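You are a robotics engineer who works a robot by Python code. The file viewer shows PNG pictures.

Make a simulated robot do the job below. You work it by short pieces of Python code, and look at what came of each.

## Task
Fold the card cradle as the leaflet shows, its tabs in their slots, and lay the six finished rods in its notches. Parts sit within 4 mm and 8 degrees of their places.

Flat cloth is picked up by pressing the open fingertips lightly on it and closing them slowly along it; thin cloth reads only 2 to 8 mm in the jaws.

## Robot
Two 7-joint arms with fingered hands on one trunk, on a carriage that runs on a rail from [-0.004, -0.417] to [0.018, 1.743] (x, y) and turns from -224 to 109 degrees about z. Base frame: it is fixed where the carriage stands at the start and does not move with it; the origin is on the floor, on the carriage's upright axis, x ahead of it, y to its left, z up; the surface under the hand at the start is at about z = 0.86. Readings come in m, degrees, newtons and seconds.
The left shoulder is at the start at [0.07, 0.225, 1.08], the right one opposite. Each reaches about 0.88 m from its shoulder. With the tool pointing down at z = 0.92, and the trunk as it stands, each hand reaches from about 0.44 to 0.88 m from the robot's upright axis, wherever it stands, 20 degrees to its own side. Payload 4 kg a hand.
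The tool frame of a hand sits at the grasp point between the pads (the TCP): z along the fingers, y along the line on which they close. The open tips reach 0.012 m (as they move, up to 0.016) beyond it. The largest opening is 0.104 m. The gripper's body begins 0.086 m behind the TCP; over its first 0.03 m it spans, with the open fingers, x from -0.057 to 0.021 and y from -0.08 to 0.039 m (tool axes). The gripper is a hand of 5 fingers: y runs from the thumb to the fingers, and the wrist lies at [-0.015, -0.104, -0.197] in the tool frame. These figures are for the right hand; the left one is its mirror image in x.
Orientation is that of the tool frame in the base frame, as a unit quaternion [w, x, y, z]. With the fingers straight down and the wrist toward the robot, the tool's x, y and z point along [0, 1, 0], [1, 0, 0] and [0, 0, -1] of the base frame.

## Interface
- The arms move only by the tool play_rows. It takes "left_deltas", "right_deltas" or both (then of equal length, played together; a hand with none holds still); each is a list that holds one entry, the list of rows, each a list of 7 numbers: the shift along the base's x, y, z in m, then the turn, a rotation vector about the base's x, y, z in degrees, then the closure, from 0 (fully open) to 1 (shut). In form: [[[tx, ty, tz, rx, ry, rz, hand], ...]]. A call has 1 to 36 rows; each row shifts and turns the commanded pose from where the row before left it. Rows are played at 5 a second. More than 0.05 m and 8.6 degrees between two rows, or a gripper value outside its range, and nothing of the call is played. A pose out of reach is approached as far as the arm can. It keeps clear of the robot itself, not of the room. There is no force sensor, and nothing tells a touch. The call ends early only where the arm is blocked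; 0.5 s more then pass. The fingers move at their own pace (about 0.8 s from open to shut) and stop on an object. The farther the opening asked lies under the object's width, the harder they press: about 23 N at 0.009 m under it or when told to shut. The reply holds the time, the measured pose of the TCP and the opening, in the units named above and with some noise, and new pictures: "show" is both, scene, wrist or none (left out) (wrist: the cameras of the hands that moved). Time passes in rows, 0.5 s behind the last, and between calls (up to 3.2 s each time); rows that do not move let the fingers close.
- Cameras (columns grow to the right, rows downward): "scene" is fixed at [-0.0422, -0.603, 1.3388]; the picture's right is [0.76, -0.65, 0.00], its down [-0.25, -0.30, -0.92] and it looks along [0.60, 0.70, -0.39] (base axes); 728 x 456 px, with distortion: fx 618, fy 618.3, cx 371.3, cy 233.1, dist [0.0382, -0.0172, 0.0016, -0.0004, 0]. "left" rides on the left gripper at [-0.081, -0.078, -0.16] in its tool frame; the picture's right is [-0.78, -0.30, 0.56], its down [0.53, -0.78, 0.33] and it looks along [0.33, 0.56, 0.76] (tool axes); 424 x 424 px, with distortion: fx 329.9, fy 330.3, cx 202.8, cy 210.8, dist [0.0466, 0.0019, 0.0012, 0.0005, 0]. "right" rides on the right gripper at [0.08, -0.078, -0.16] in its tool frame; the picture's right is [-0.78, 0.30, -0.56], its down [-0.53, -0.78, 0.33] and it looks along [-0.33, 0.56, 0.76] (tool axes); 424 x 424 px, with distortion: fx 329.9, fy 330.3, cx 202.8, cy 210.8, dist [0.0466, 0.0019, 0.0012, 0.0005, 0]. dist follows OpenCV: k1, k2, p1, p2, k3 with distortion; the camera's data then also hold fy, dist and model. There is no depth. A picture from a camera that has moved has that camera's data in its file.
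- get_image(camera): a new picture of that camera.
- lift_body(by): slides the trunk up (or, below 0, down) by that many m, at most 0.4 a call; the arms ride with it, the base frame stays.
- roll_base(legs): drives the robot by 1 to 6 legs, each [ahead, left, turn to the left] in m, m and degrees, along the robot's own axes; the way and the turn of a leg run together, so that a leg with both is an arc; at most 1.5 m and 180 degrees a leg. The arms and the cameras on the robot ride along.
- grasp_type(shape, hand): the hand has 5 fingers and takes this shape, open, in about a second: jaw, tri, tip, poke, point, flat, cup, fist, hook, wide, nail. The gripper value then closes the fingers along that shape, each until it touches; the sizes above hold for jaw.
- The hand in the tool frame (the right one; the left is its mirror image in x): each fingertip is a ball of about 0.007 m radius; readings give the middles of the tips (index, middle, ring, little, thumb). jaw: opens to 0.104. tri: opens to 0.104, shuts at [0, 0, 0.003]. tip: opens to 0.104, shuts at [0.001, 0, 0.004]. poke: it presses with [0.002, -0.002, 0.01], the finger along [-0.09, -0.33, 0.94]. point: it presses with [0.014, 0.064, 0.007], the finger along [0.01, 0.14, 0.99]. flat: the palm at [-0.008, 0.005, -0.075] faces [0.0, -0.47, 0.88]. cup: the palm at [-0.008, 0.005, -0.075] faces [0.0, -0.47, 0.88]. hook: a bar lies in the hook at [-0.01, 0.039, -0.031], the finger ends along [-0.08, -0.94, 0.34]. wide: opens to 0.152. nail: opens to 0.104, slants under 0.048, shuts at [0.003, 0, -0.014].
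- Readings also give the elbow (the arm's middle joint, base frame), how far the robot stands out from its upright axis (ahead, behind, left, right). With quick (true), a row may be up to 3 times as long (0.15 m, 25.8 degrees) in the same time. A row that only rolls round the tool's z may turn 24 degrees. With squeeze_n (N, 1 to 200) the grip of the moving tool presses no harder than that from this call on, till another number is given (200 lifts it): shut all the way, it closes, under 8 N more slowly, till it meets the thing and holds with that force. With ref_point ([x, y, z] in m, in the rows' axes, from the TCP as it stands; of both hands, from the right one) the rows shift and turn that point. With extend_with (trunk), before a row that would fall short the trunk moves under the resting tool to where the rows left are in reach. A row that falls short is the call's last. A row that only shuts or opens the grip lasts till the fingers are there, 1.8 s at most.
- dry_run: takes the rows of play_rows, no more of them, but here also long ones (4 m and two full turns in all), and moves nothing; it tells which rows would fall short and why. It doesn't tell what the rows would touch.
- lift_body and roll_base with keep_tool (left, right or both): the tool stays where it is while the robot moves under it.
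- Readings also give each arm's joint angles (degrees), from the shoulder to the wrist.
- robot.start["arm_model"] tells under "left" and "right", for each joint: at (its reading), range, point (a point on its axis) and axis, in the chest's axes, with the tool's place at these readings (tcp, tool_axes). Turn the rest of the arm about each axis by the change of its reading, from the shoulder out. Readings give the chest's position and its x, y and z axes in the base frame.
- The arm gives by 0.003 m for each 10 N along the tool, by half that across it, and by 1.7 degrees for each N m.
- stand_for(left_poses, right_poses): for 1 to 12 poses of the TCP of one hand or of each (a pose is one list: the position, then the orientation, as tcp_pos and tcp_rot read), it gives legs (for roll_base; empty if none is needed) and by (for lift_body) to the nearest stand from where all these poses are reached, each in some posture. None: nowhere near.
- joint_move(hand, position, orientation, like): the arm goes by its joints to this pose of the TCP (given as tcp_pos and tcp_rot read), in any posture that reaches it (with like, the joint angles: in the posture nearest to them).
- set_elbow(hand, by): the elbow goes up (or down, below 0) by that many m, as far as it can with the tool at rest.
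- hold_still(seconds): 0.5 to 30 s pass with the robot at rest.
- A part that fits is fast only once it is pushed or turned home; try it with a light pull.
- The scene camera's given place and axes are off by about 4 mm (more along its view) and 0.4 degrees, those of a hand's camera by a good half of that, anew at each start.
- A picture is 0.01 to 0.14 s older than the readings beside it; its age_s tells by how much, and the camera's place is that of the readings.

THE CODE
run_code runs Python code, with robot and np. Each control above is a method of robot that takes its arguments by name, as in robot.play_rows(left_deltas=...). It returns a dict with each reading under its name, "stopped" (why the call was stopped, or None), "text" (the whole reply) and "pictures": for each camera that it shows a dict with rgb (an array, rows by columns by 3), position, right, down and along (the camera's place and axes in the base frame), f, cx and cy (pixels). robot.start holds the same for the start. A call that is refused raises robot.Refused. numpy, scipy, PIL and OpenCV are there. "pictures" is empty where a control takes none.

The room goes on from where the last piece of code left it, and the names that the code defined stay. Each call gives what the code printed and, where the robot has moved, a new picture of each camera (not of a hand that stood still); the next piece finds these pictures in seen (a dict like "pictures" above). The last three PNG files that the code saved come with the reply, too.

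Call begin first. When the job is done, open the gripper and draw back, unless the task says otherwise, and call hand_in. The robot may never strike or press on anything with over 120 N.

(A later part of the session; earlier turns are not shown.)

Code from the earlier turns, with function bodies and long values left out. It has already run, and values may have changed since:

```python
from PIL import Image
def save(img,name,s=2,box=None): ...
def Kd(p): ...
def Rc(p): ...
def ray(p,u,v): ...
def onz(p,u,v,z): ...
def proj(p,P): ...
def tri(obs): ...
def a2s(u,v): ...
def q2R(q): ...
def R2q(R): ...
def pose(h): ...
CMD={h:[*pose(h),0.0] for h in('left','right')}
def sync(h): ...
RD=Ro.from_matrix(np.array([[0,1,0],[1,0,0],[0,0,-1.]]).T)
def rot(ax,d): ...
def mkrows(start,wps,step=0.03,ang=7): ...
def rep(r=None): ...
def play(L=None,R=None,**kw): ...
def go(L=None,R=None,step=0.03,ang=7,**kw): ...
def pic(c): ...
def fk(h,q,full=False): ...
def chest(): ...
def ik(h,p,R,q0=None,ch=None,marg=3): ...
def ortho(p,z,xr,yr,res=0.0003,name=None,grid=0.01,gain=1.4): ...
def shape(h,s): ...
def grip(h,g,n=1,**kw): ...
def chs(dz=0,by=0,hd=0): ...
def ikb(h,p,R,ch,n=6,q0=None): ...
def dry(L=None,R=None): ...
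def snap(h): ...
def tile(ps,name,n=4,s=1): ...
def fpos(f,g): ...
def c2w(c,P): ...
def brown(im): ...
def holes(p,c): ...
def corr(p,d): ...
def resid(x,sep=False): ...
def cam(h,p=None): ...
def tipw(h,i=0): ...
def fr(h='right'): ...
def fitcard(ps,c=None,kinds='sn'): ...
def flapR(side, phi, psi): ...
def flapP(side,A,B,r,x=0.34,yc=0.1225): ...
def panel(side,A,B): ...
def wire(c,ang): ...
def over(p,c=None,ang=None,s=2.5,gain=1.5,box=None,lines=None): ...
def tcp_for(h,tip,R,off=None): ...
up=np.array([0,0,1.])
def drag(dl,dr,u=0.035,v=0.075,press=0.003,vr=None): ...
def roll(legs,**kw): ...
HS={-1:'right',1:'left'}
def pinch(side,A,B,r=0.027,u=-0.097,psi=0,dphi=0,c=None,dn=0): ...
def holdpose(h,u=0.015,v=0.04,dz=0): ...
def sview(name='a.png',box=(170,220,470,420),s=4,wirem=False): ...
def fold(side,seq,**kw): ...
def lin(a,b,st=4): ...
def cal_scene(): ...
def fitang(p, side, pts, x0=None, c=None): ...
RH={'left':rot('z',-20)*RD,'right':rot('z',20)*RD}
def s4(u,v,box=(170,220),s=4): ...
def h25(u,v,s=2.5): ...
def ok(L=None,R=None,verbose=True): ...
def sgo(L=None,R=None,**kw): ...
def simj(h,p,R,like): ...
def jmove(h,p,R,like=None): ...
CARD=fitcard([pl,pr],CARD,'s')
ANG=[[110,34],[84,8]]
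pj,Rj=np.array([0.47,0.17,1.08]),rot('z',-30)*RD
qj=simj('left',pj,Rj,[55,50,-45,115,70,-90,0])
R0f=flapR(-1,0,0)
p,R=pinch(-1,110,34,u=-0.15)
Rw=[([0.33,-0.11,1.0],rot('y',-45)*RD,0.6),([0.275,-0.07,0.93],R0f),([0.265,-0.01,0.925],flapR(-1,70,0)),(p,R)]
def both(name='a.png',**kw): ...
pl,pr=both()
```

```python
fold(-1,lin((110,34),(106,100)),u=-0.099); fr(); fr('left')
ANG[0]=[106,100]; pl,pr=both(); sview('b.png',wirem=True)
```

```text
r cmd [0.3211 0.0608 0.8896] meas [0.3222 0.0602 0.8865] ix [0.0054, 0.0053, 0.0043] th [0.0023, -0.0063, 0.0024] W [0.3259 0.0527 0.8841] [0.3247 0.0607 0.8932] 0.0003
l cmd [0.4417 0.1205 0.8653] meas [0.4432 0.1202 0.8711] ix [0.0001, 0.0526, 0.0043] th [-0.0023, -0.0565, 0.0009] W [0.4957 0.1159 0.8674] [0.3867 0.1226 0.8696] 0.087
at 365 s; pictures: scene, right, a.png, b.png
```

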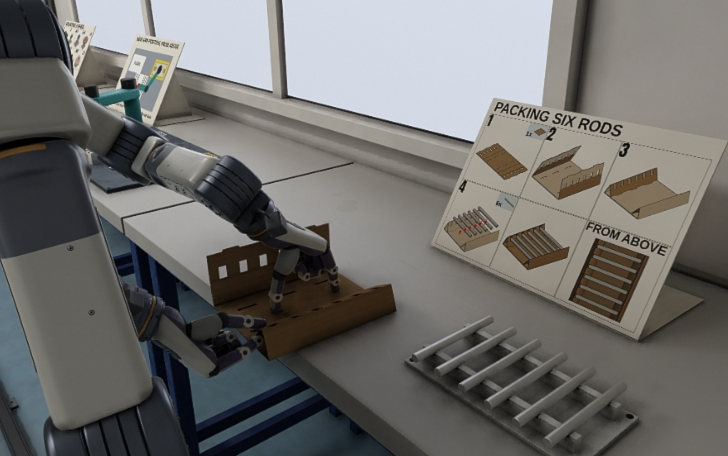

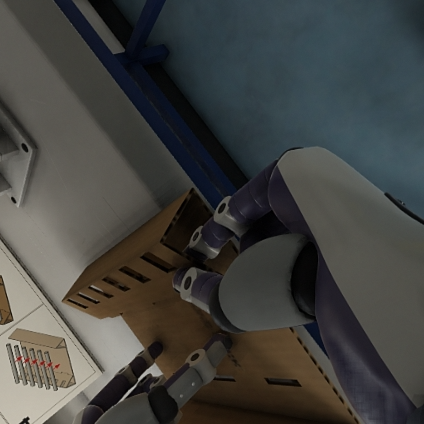

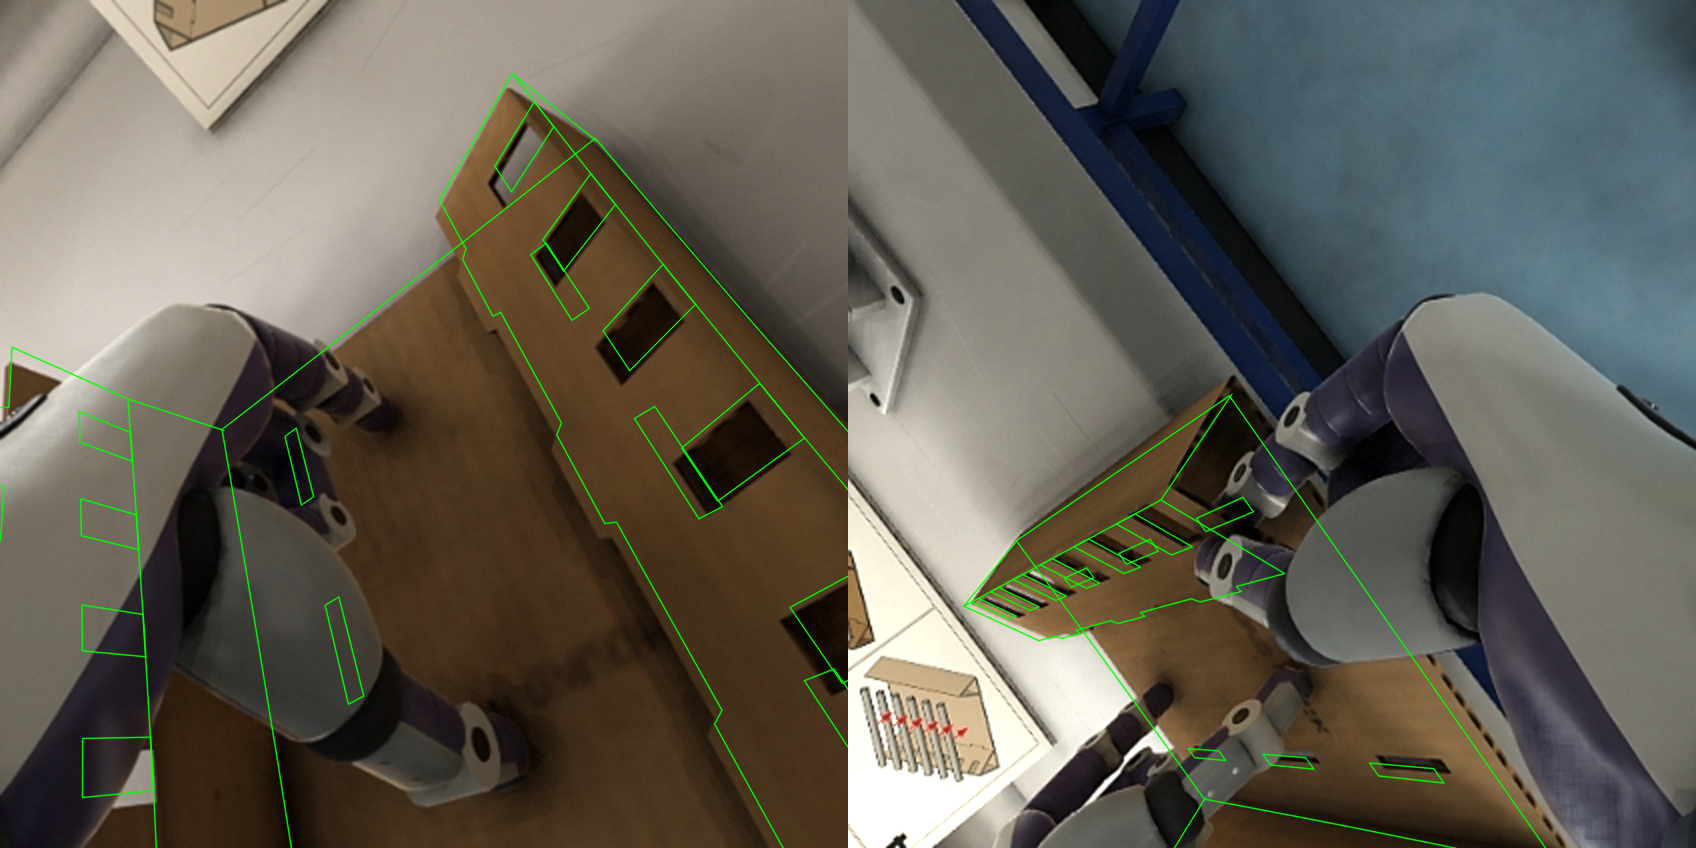

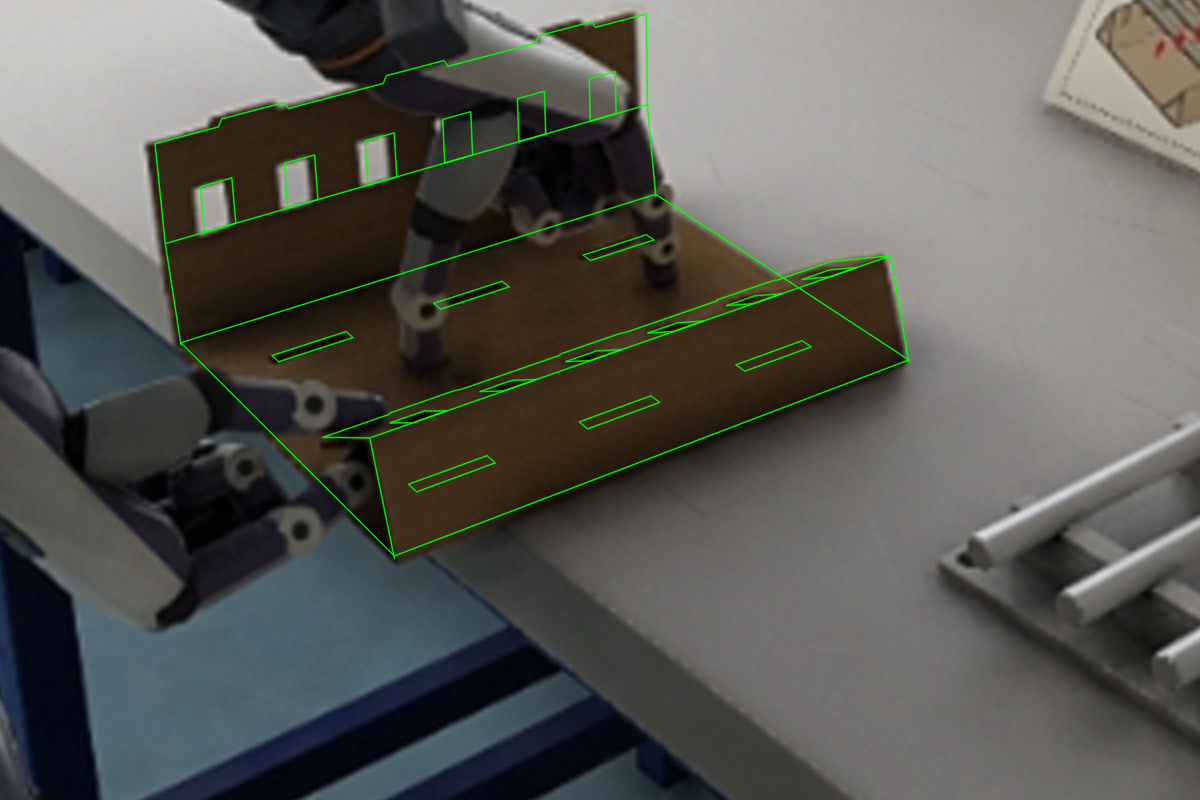

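```python
OFF={'left':np.zeros(3),'right':np.array([0,0,0.002])}
def fold(side,seq,**kw):
    wps=[]
    for A,B in seq:
        p,R=pinch(side,A,B,**kw); wps.append((p+OFF[HS[side]],R,None,1))
    return go(**{'R' if side<0 else 'L':wps})
print(ok(R=[pinch(-1,A,B,u=-0.099) for A,B in [(104,128),(108,138),(113,140)]]))
fold(-1,lin((106,100),(103,128),3),u=-0.099); fr(); fr('left'); rep()
ANG[0]=[104,128]; pl,pr=both()
Image.fromarray(np.hstack([over(pl,s=4,gain=2.5,lines=[],box=(200,30,424,330))[:1100],over(pr,s=5.5,gain=2.5,lines=[],box=(80,160,260,360))])).save('b.png')
```

```text
True
r cmd [0.3202 0.0504 0.8832] meas [0.3223 0.0503 0.8809] ix [0.0054, 0.0053, 0.0043] th [0.0047, -0.0067, 0.0032] W [0.3259 0.0424 0.8817] [0.3257 0.0522 0.8888] 0.0002
l cmd [0.4417 0.1205 0.8653] meas [0.4433 0.1201 0.8711] ix [0.0001, 0.0526, 0.0043] th [-0.0023, -0.0565, 0.0009] W [0.4958 0.1159 0.8673] [0.3868 0.1224 0.8696] 0.0863
left [0.4433 0.1201 0.8711] err mm [ 1.6 -0.4  5.8] deg [-0.3 -0.6  0.3] w 0.0863 J [49.4, 4.8, -87.6, 98.6, 12.3, -91.4, 85.1]
right [0.3223 0.0503 0.8809] err mm [ 2.1 -0.1 -2.3] deg [ 0.4 -0.1 -0.2] w 0.0002 J [-12.3, 28.1, -64.9, 117.1, -66.2, -100.8, -138.5]
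t 370.0 stopped None
at 371 s; pictures: scene, right, a.png, b.png
```

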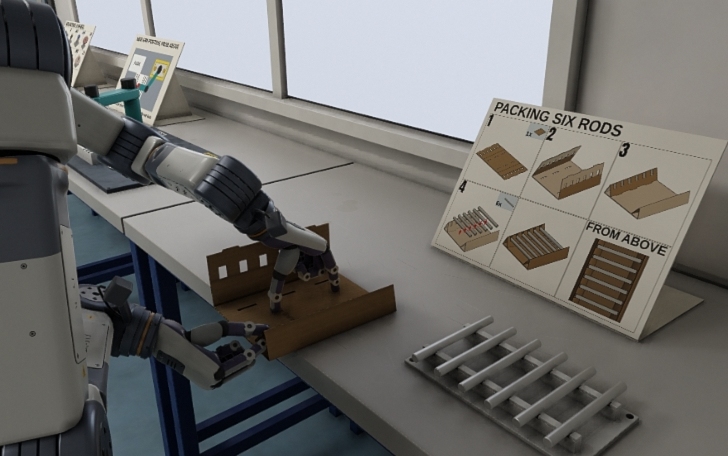

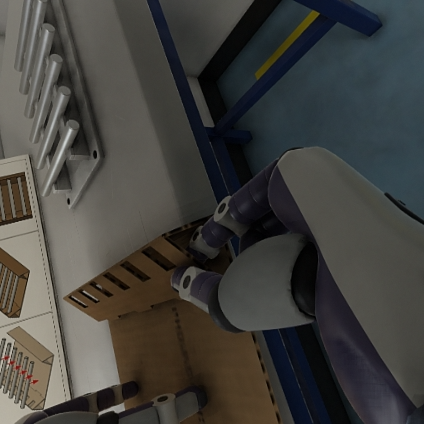

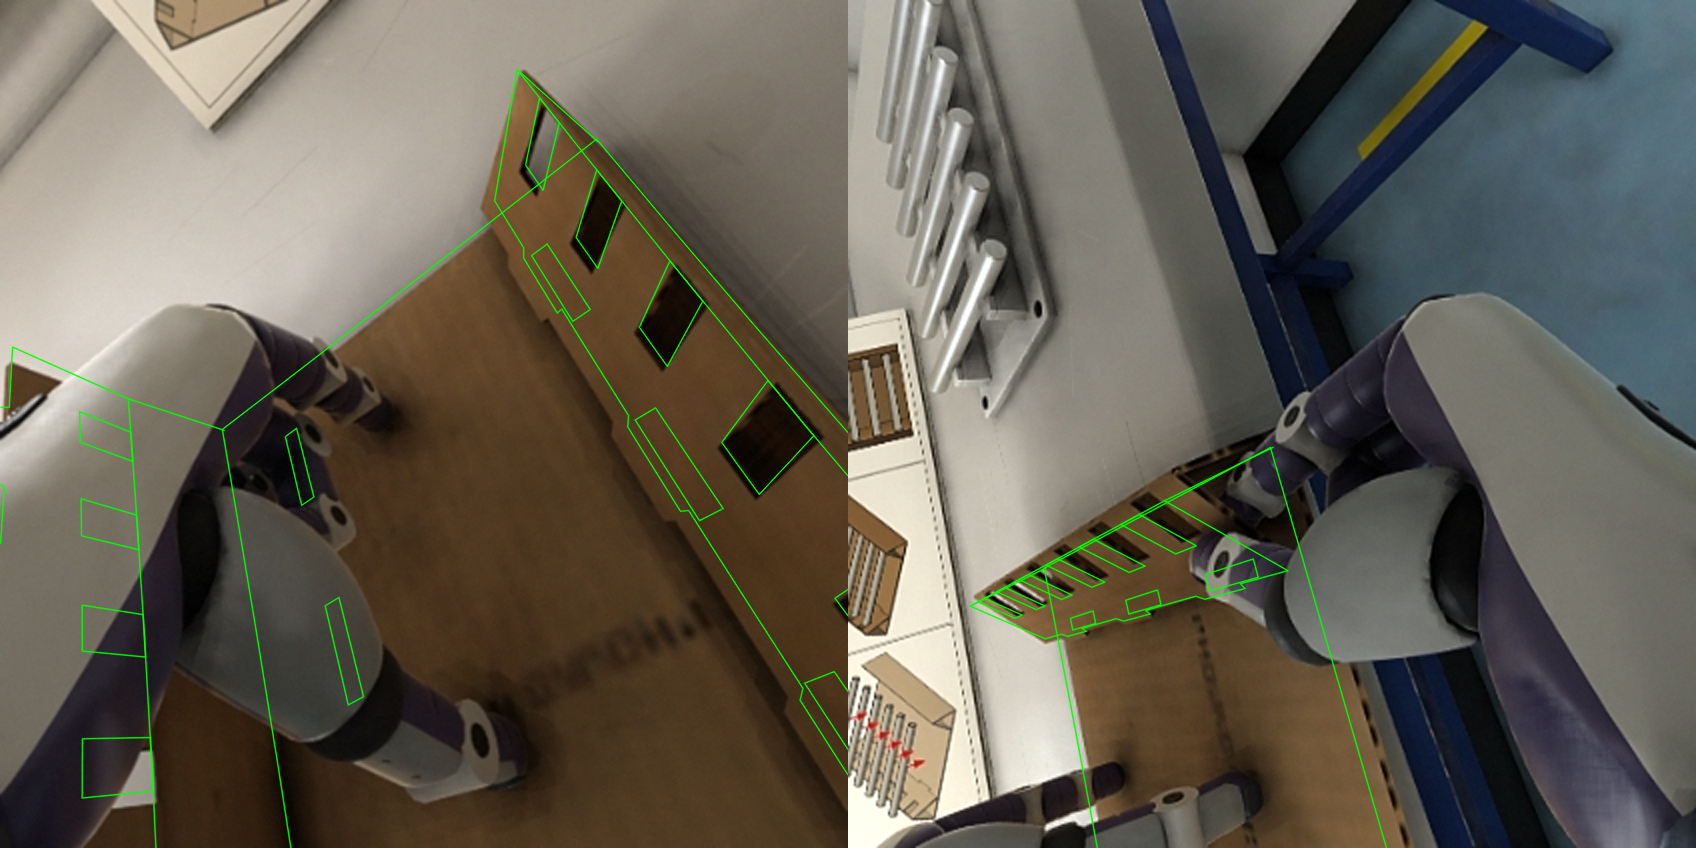

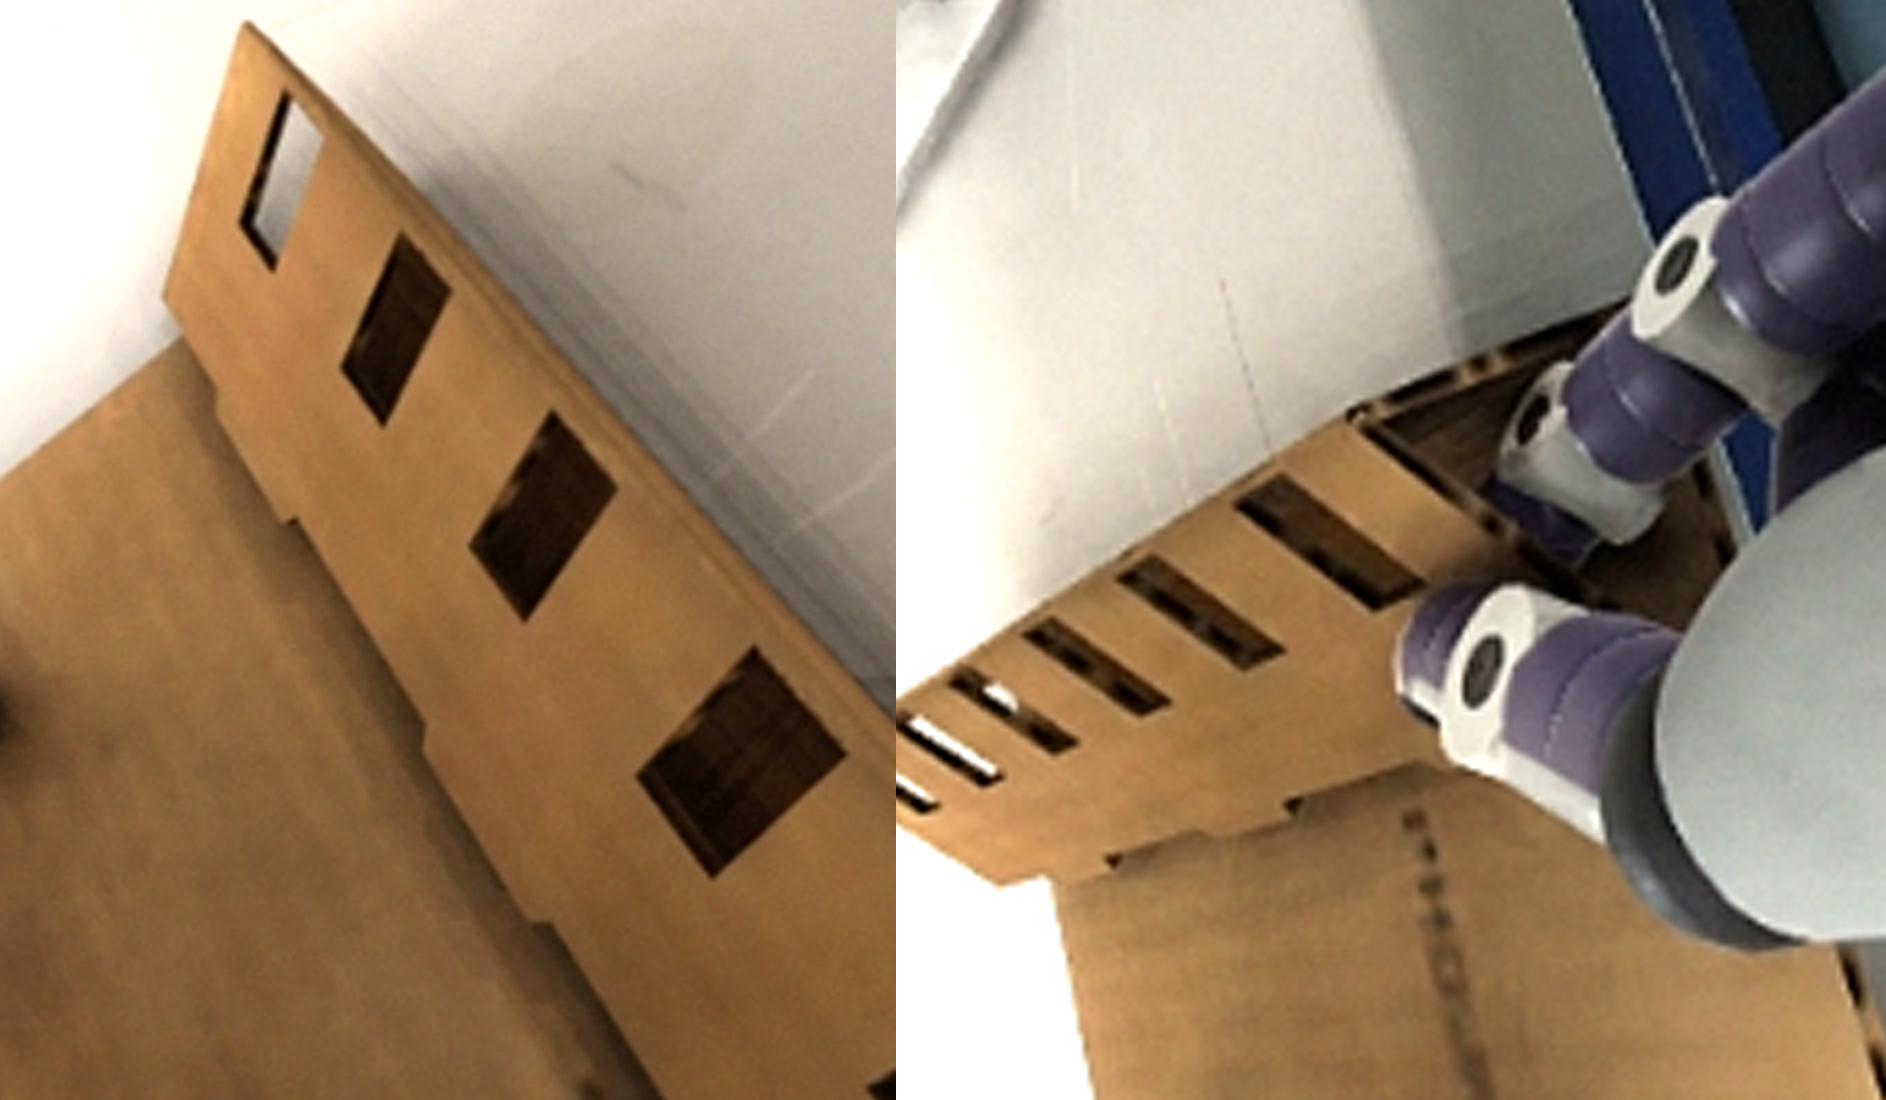

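```python
def zoomR(name='b.png'):
    pl,pr=cam('left'),cam('right')
    Image.fromarray(np.hstack([over(pl,s=3,gain=2.5,lines=[],box=(200,30,424,330)),over(pr,s=4.5,gain=2.5,lines=[],box=(60,160,260,360))])).save(name); return pl,pr
OFF['right']=np.array([0,0,0.001])
fold(-1,lin((103,128),(108,133),2),u=-0.099); fr(); zoomR('a.png')
fold(-1,lin((108,133),(112,137),2),u=-0.099); fr(); pl,pr=zoomR('b.png')
```

```text
r cmd [0.3202 0.0498 0.8788] meas [0.3205 0.0494 0.8772] ix [0.0054, 0.0053, 0.0043] th [0.0047, -0.0067, 0.0032] W [0.3242 0.0418 0.8794] [0.324  0.0527 0.8846] 0.0002
r cmd [0.3201 0.049  0.8764] meas [0.3201 0.0479 0.876 ] ix [0.0037, 0.0044, 0.0038] th [0.005, -0.0078, 0.0021] W [0.3234 0.0421 0.8778] [0.3226 0.0531 0.8835] 0.0002
at 378 s; pictures: scene, right, a.png, b.png
```

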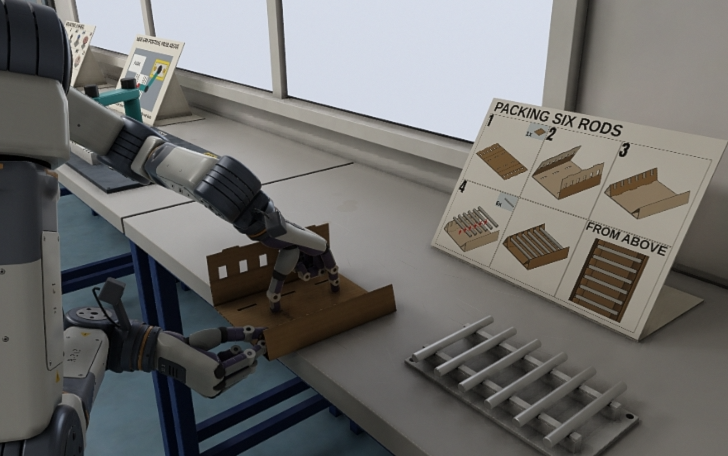

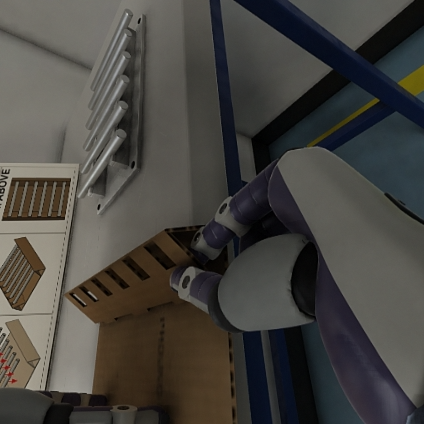

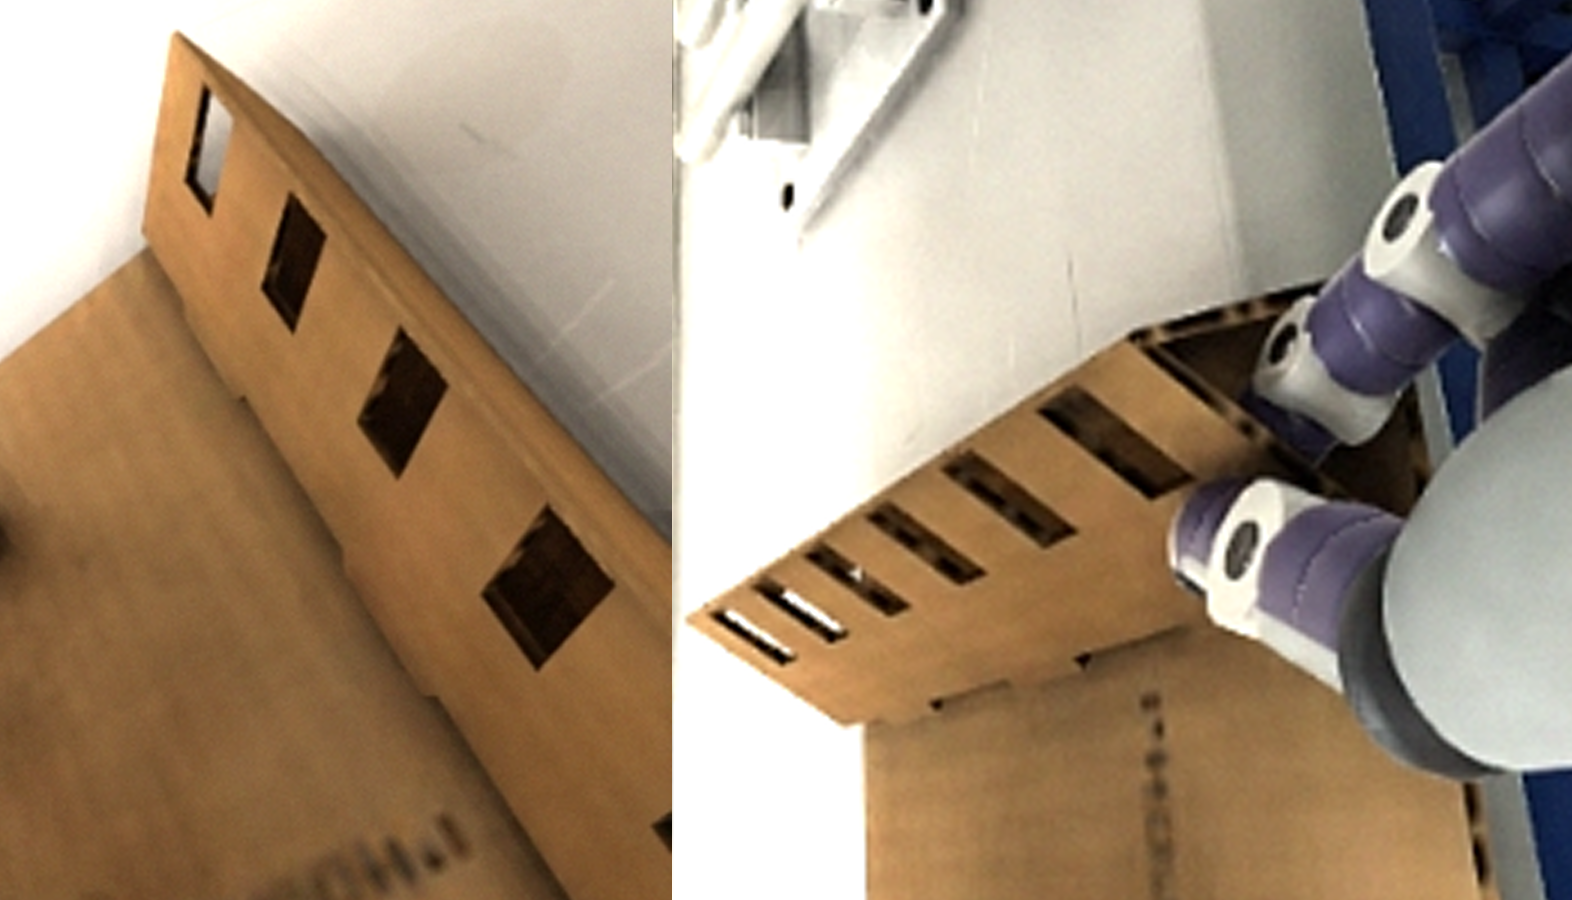

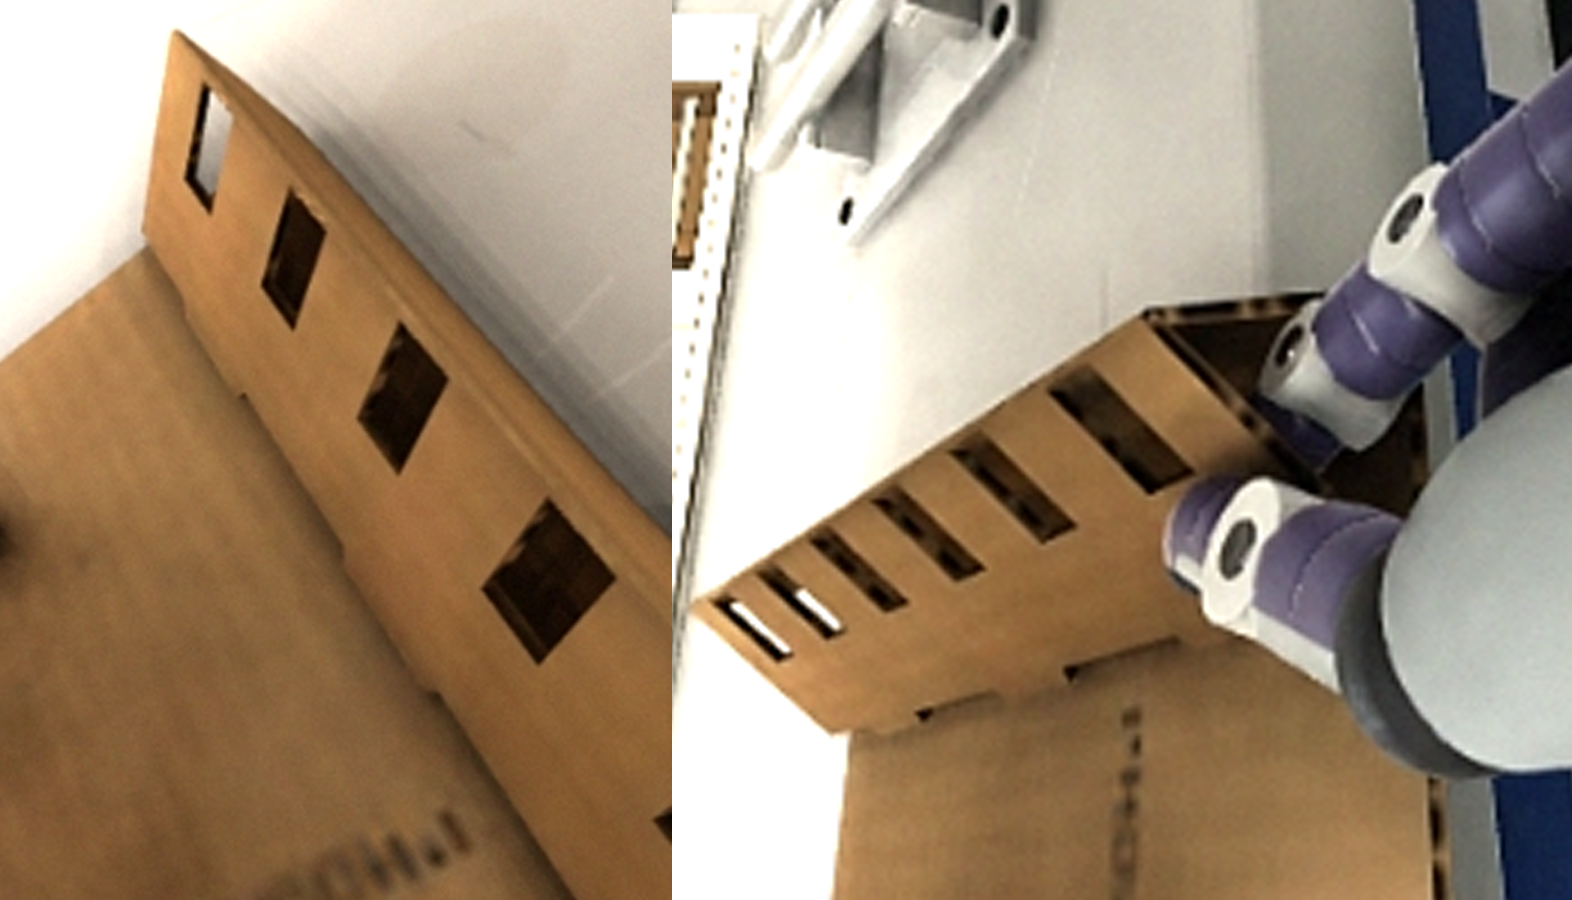

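```python
ev=rot('z',CARD[3]).apply([0,1,0]); eu=rot('z',CARD[3]).apply([1,0,0])
go(R=[(CMD['right'][0]-0.002*ev+0.0005*up,None)]); fr(); zoomR('a.png')
go(R=[(CMD['right'][0]-0.002*ev,None)]); fr(); pl,pr=zoomR('b.png')
```

```text
r cmd [0.3199 0.047  0.8769] meas [0.3205 0.0498 0.8756] ix [0.0037, 0.0044, 0.0038] th [0.0037, -0.0073, 0.0032] W [0.3238 0.0441 0.8775] [0.3241 0.055  0.8817] 0.0002
r cmd [0.3198 0.045  0.8769] meas [0.3216 0.0456 0.8764] ix [0.0037, 0.0044, 0.0038] th [0.0029, -0.0074, 0.0033] W [0.3249 0.0399 0.8783] [0.3254 0.0511 0.8818] 0.0006
at 384 s; pictures: scene, right, a.png, b.png
```

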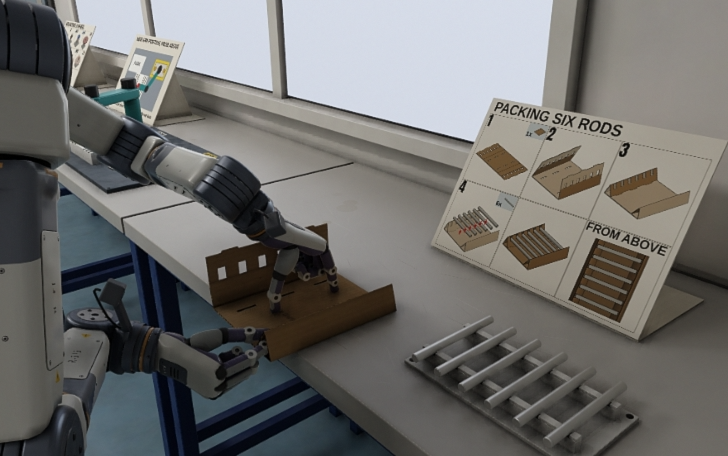

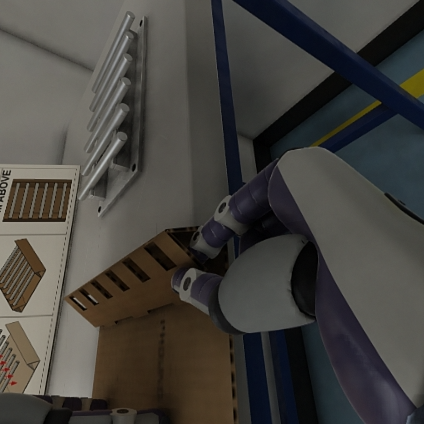

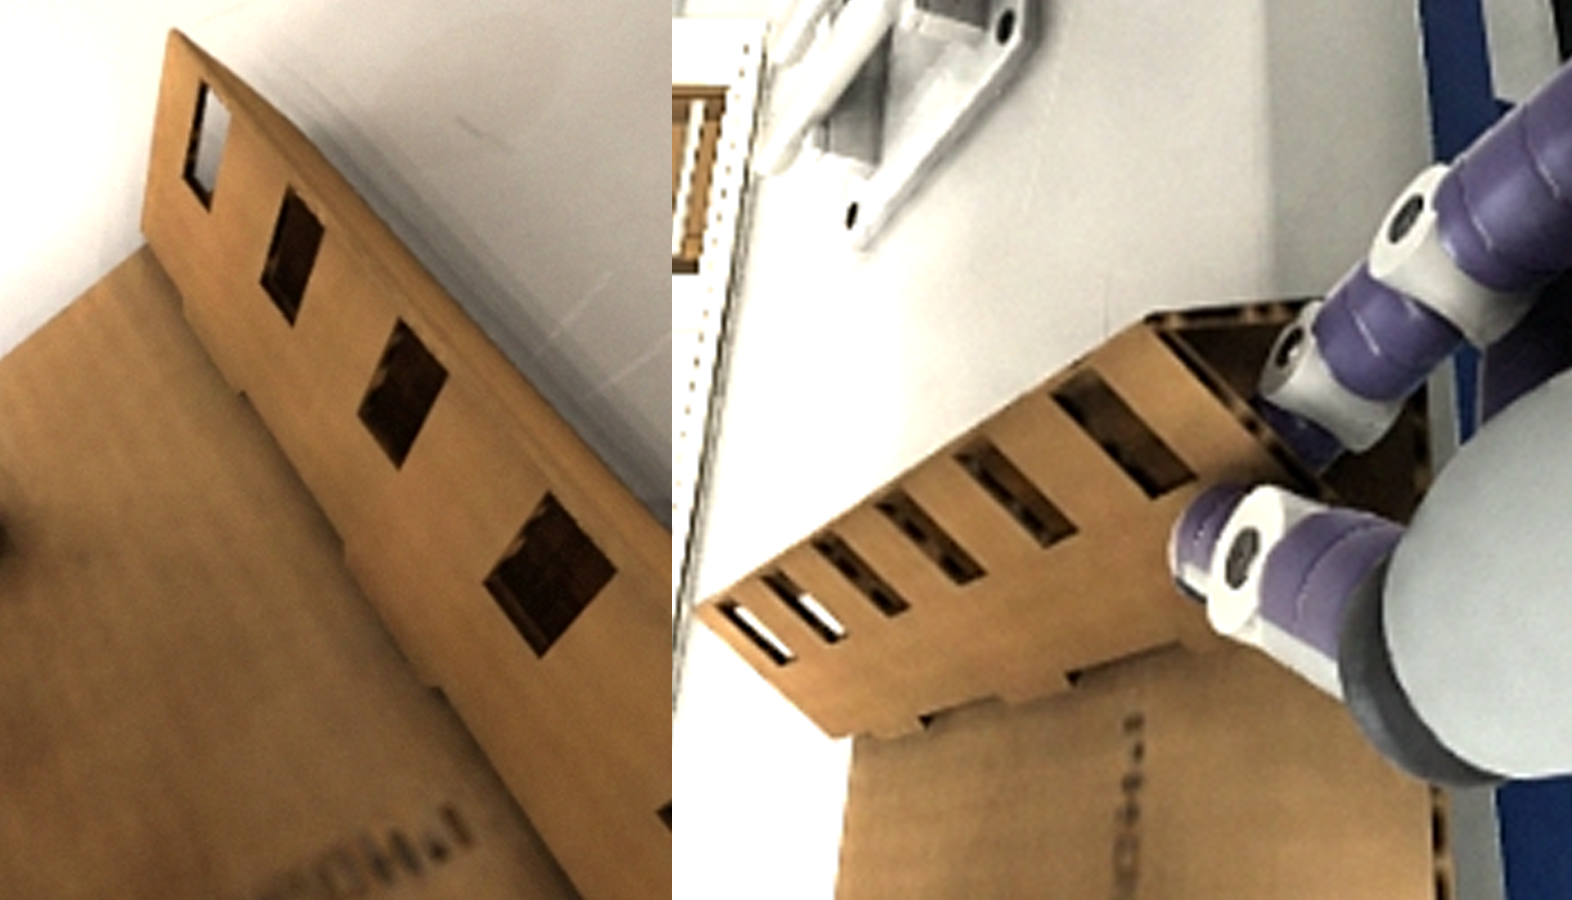

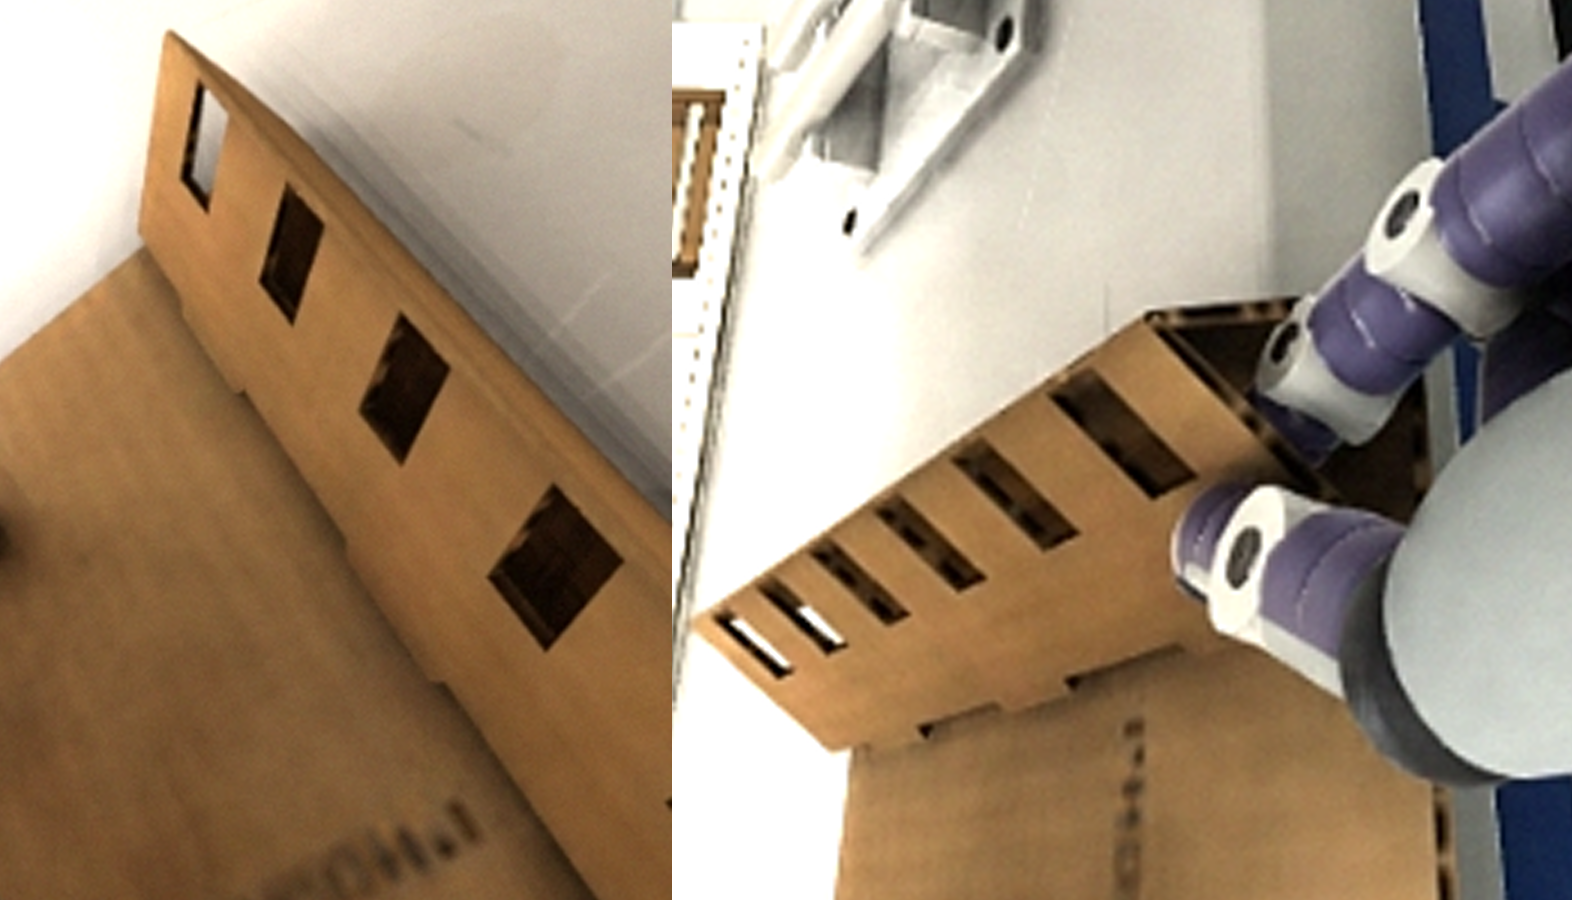

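```python
Image.fromarray(over(pl,s=8,gain=2.2,lines=[],box=(200,25,330,150))).save('a.png')
Image.fromarray(over(pr,s=6,gain=3,lines=[],box=(130,190,280,340))).save('b.png')
sview('c.png',box=(190,260,410,380),s=6)
fr('left')
```

```text
l cmd [0.4417 0.1205 0.8653] meas [0.442  0.121  0.8707] ix [0.0007, 0.0503, 0.0044] th [-0.0028, -0.0572, 0.001] W [0.4922 0.1173 0.867 ] [0.3848 0.1231 0.8689] 0.0854
at 386 s; pictures: a.png, b.png, c.png
```

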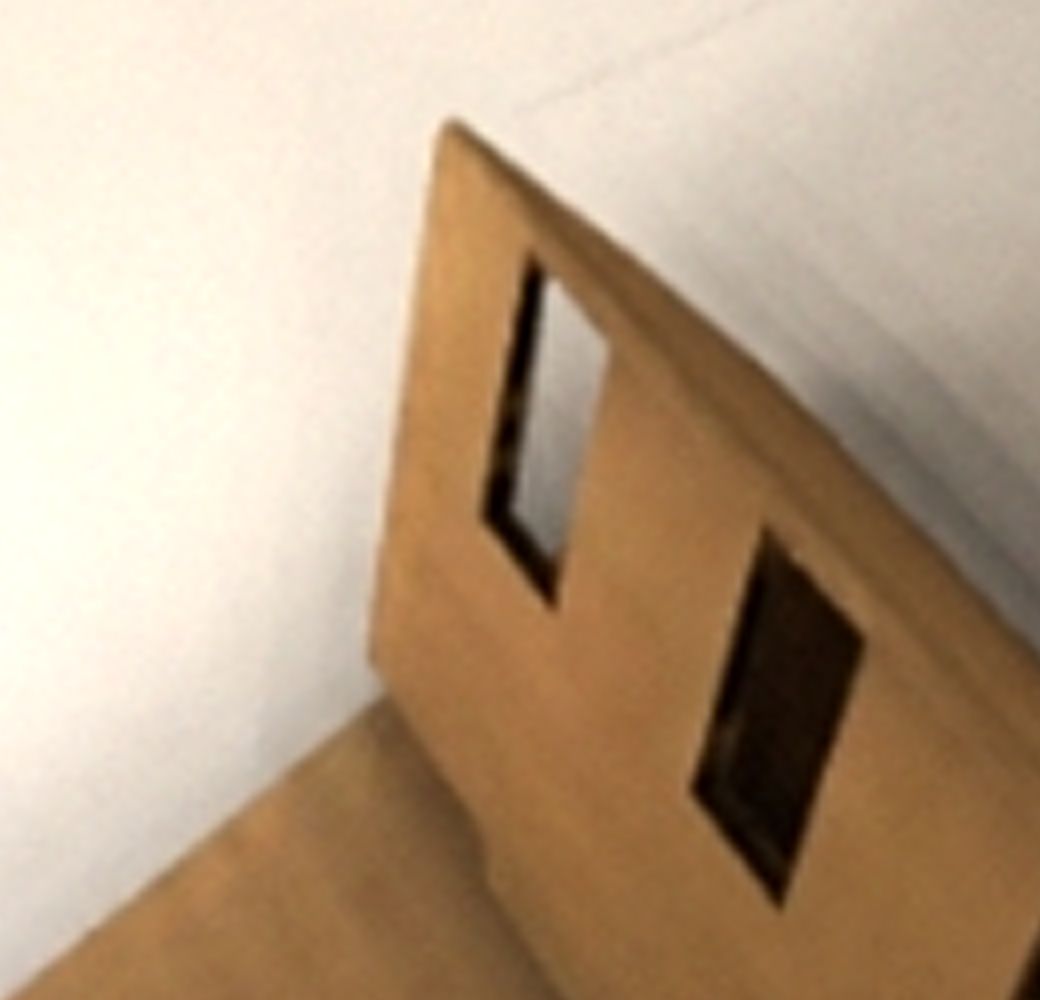

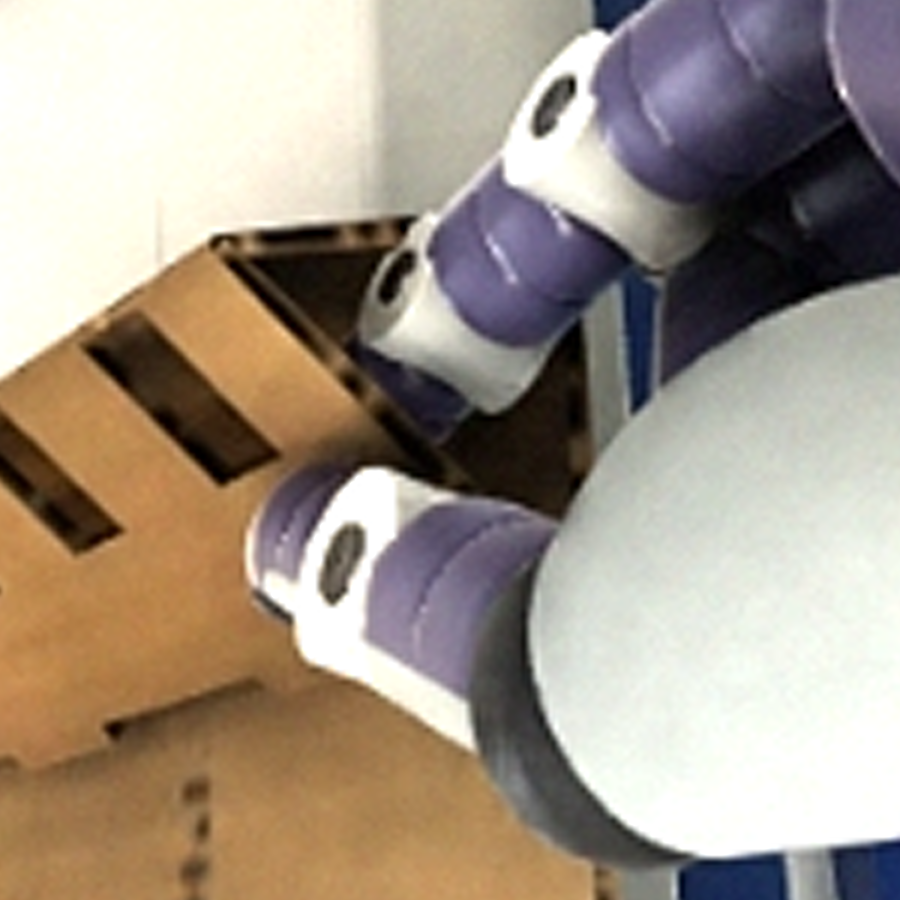

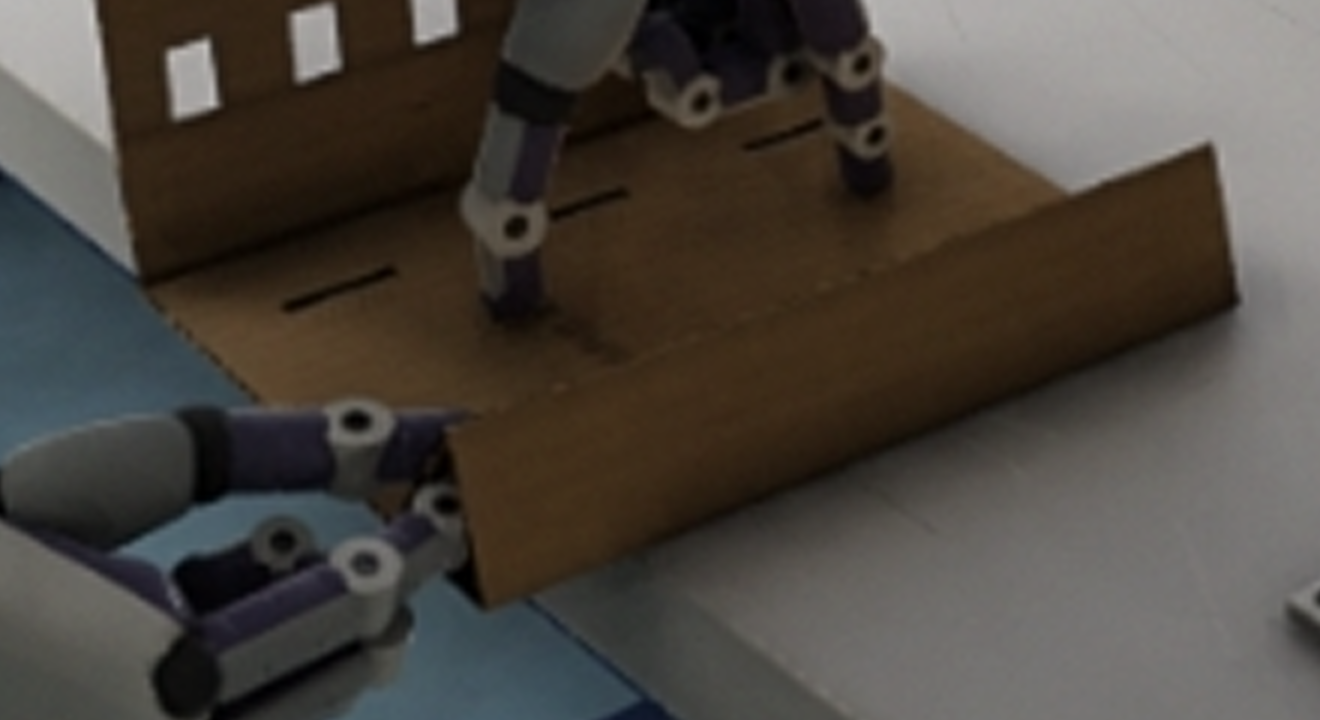

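```python
def z8(u,v,box=(200,25),s=8): return (box[0]+(u+.5)/s-.5,box[1]+(v+.5)/s-.5)
Acorn=onz(pl,*z8(770,372),0.8625); e1=onz(pl,*z8(388,695),0.8636); e2=onz(pl,*z8(10,998),0.8636)
d=(e2-e1)/np.linalg.norm(e2-e1); nrm=np.cross(d,up); print(Acorn,e1,e2,d)
def onplane(p,uv,P0,n):
    r=ray(p,*uv); o=np.array(p['position']); return o+r*((P0-o)@n)/(r@n)
for nm,uv in(('apex',(450,120)),('tip',(370,662)),('A',(770,372)),('notch',(482,517))):
    Q=onplane(pl,z8(*uv),e1-(0.016*nrm if nm=='notch' else 0),nrm); print(nm,Q,((Q-Acorn)@d*1000).round(1),((Q[2]-0.8636)*1000).round(1))
```

```text
[0.5314 0.0072 0.8625] [0.5314 0.0469 0.8636] [0.5342 0.0902 0.8636] [0.0649 0.9979 0.    ]
apex [0.5296 0.019  0.9042] 11.7 40.6
tip [0.5313 0.0464 0.868 ] 39.1 4.4
A [0.5288 0.0078 0.865 ] 0.4 1.4
notch [0.5145 0.0337 0.8873] 25.3 23.7
at 386 s; pictures: none, as the robot has not moved
```

```python
OFF['right']=np.array([0,-0.003,0.002])
fold(-1,lin((110,135),(108,100),4),u=-0.099); fr()
grip('right',0.8,2); fr()
p,R=pinch(-1,108,100,u=-0.15); sgo(R=[(p+OFF['right'],R)],step=0.01)
sgo(L=[(CMD['left'][0]+0.015*up,None),(CMD['left'][0]+0.12*up,None)],step=0.015)
sgo(L=[([0.46,0.13,1.0],rot('z',-70)*RD)])
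pl=cam('left'); CARD=fitcard([pl],CARD+[0,-0.001,0,1.2],'s'); ANG[0]=[110,95]
pl,pr=both(); sview('b.png',wirem=True)
```

```text
r cmd [0.3212 0.0587 0.8903] meas [0.3234 0.0561 0.8871] ix [0.0058, 0.0081, 0.0049] th [-0.001, -0.003, 0.0007] W [0.3274 0.0468 0.8826] [0.3243 0.0583 0.8893] 0.0005
r cmd [0.3212 0.0587 0.8903] meas [0.3238 0.0564 0.8907] ix [0.0014, 0.0135, 0.0025] th [0.0003, -0.0179, 0.0034] W [0.3256 0.0486 0.8795] [0.3279 0.0642 0.9067] 0.0205
card [ 0.4279  0.1031  0.8636 -3.1769] [2] rms 0.14
at 404 s; pictures: scene, right, left, a.png, b.png
```

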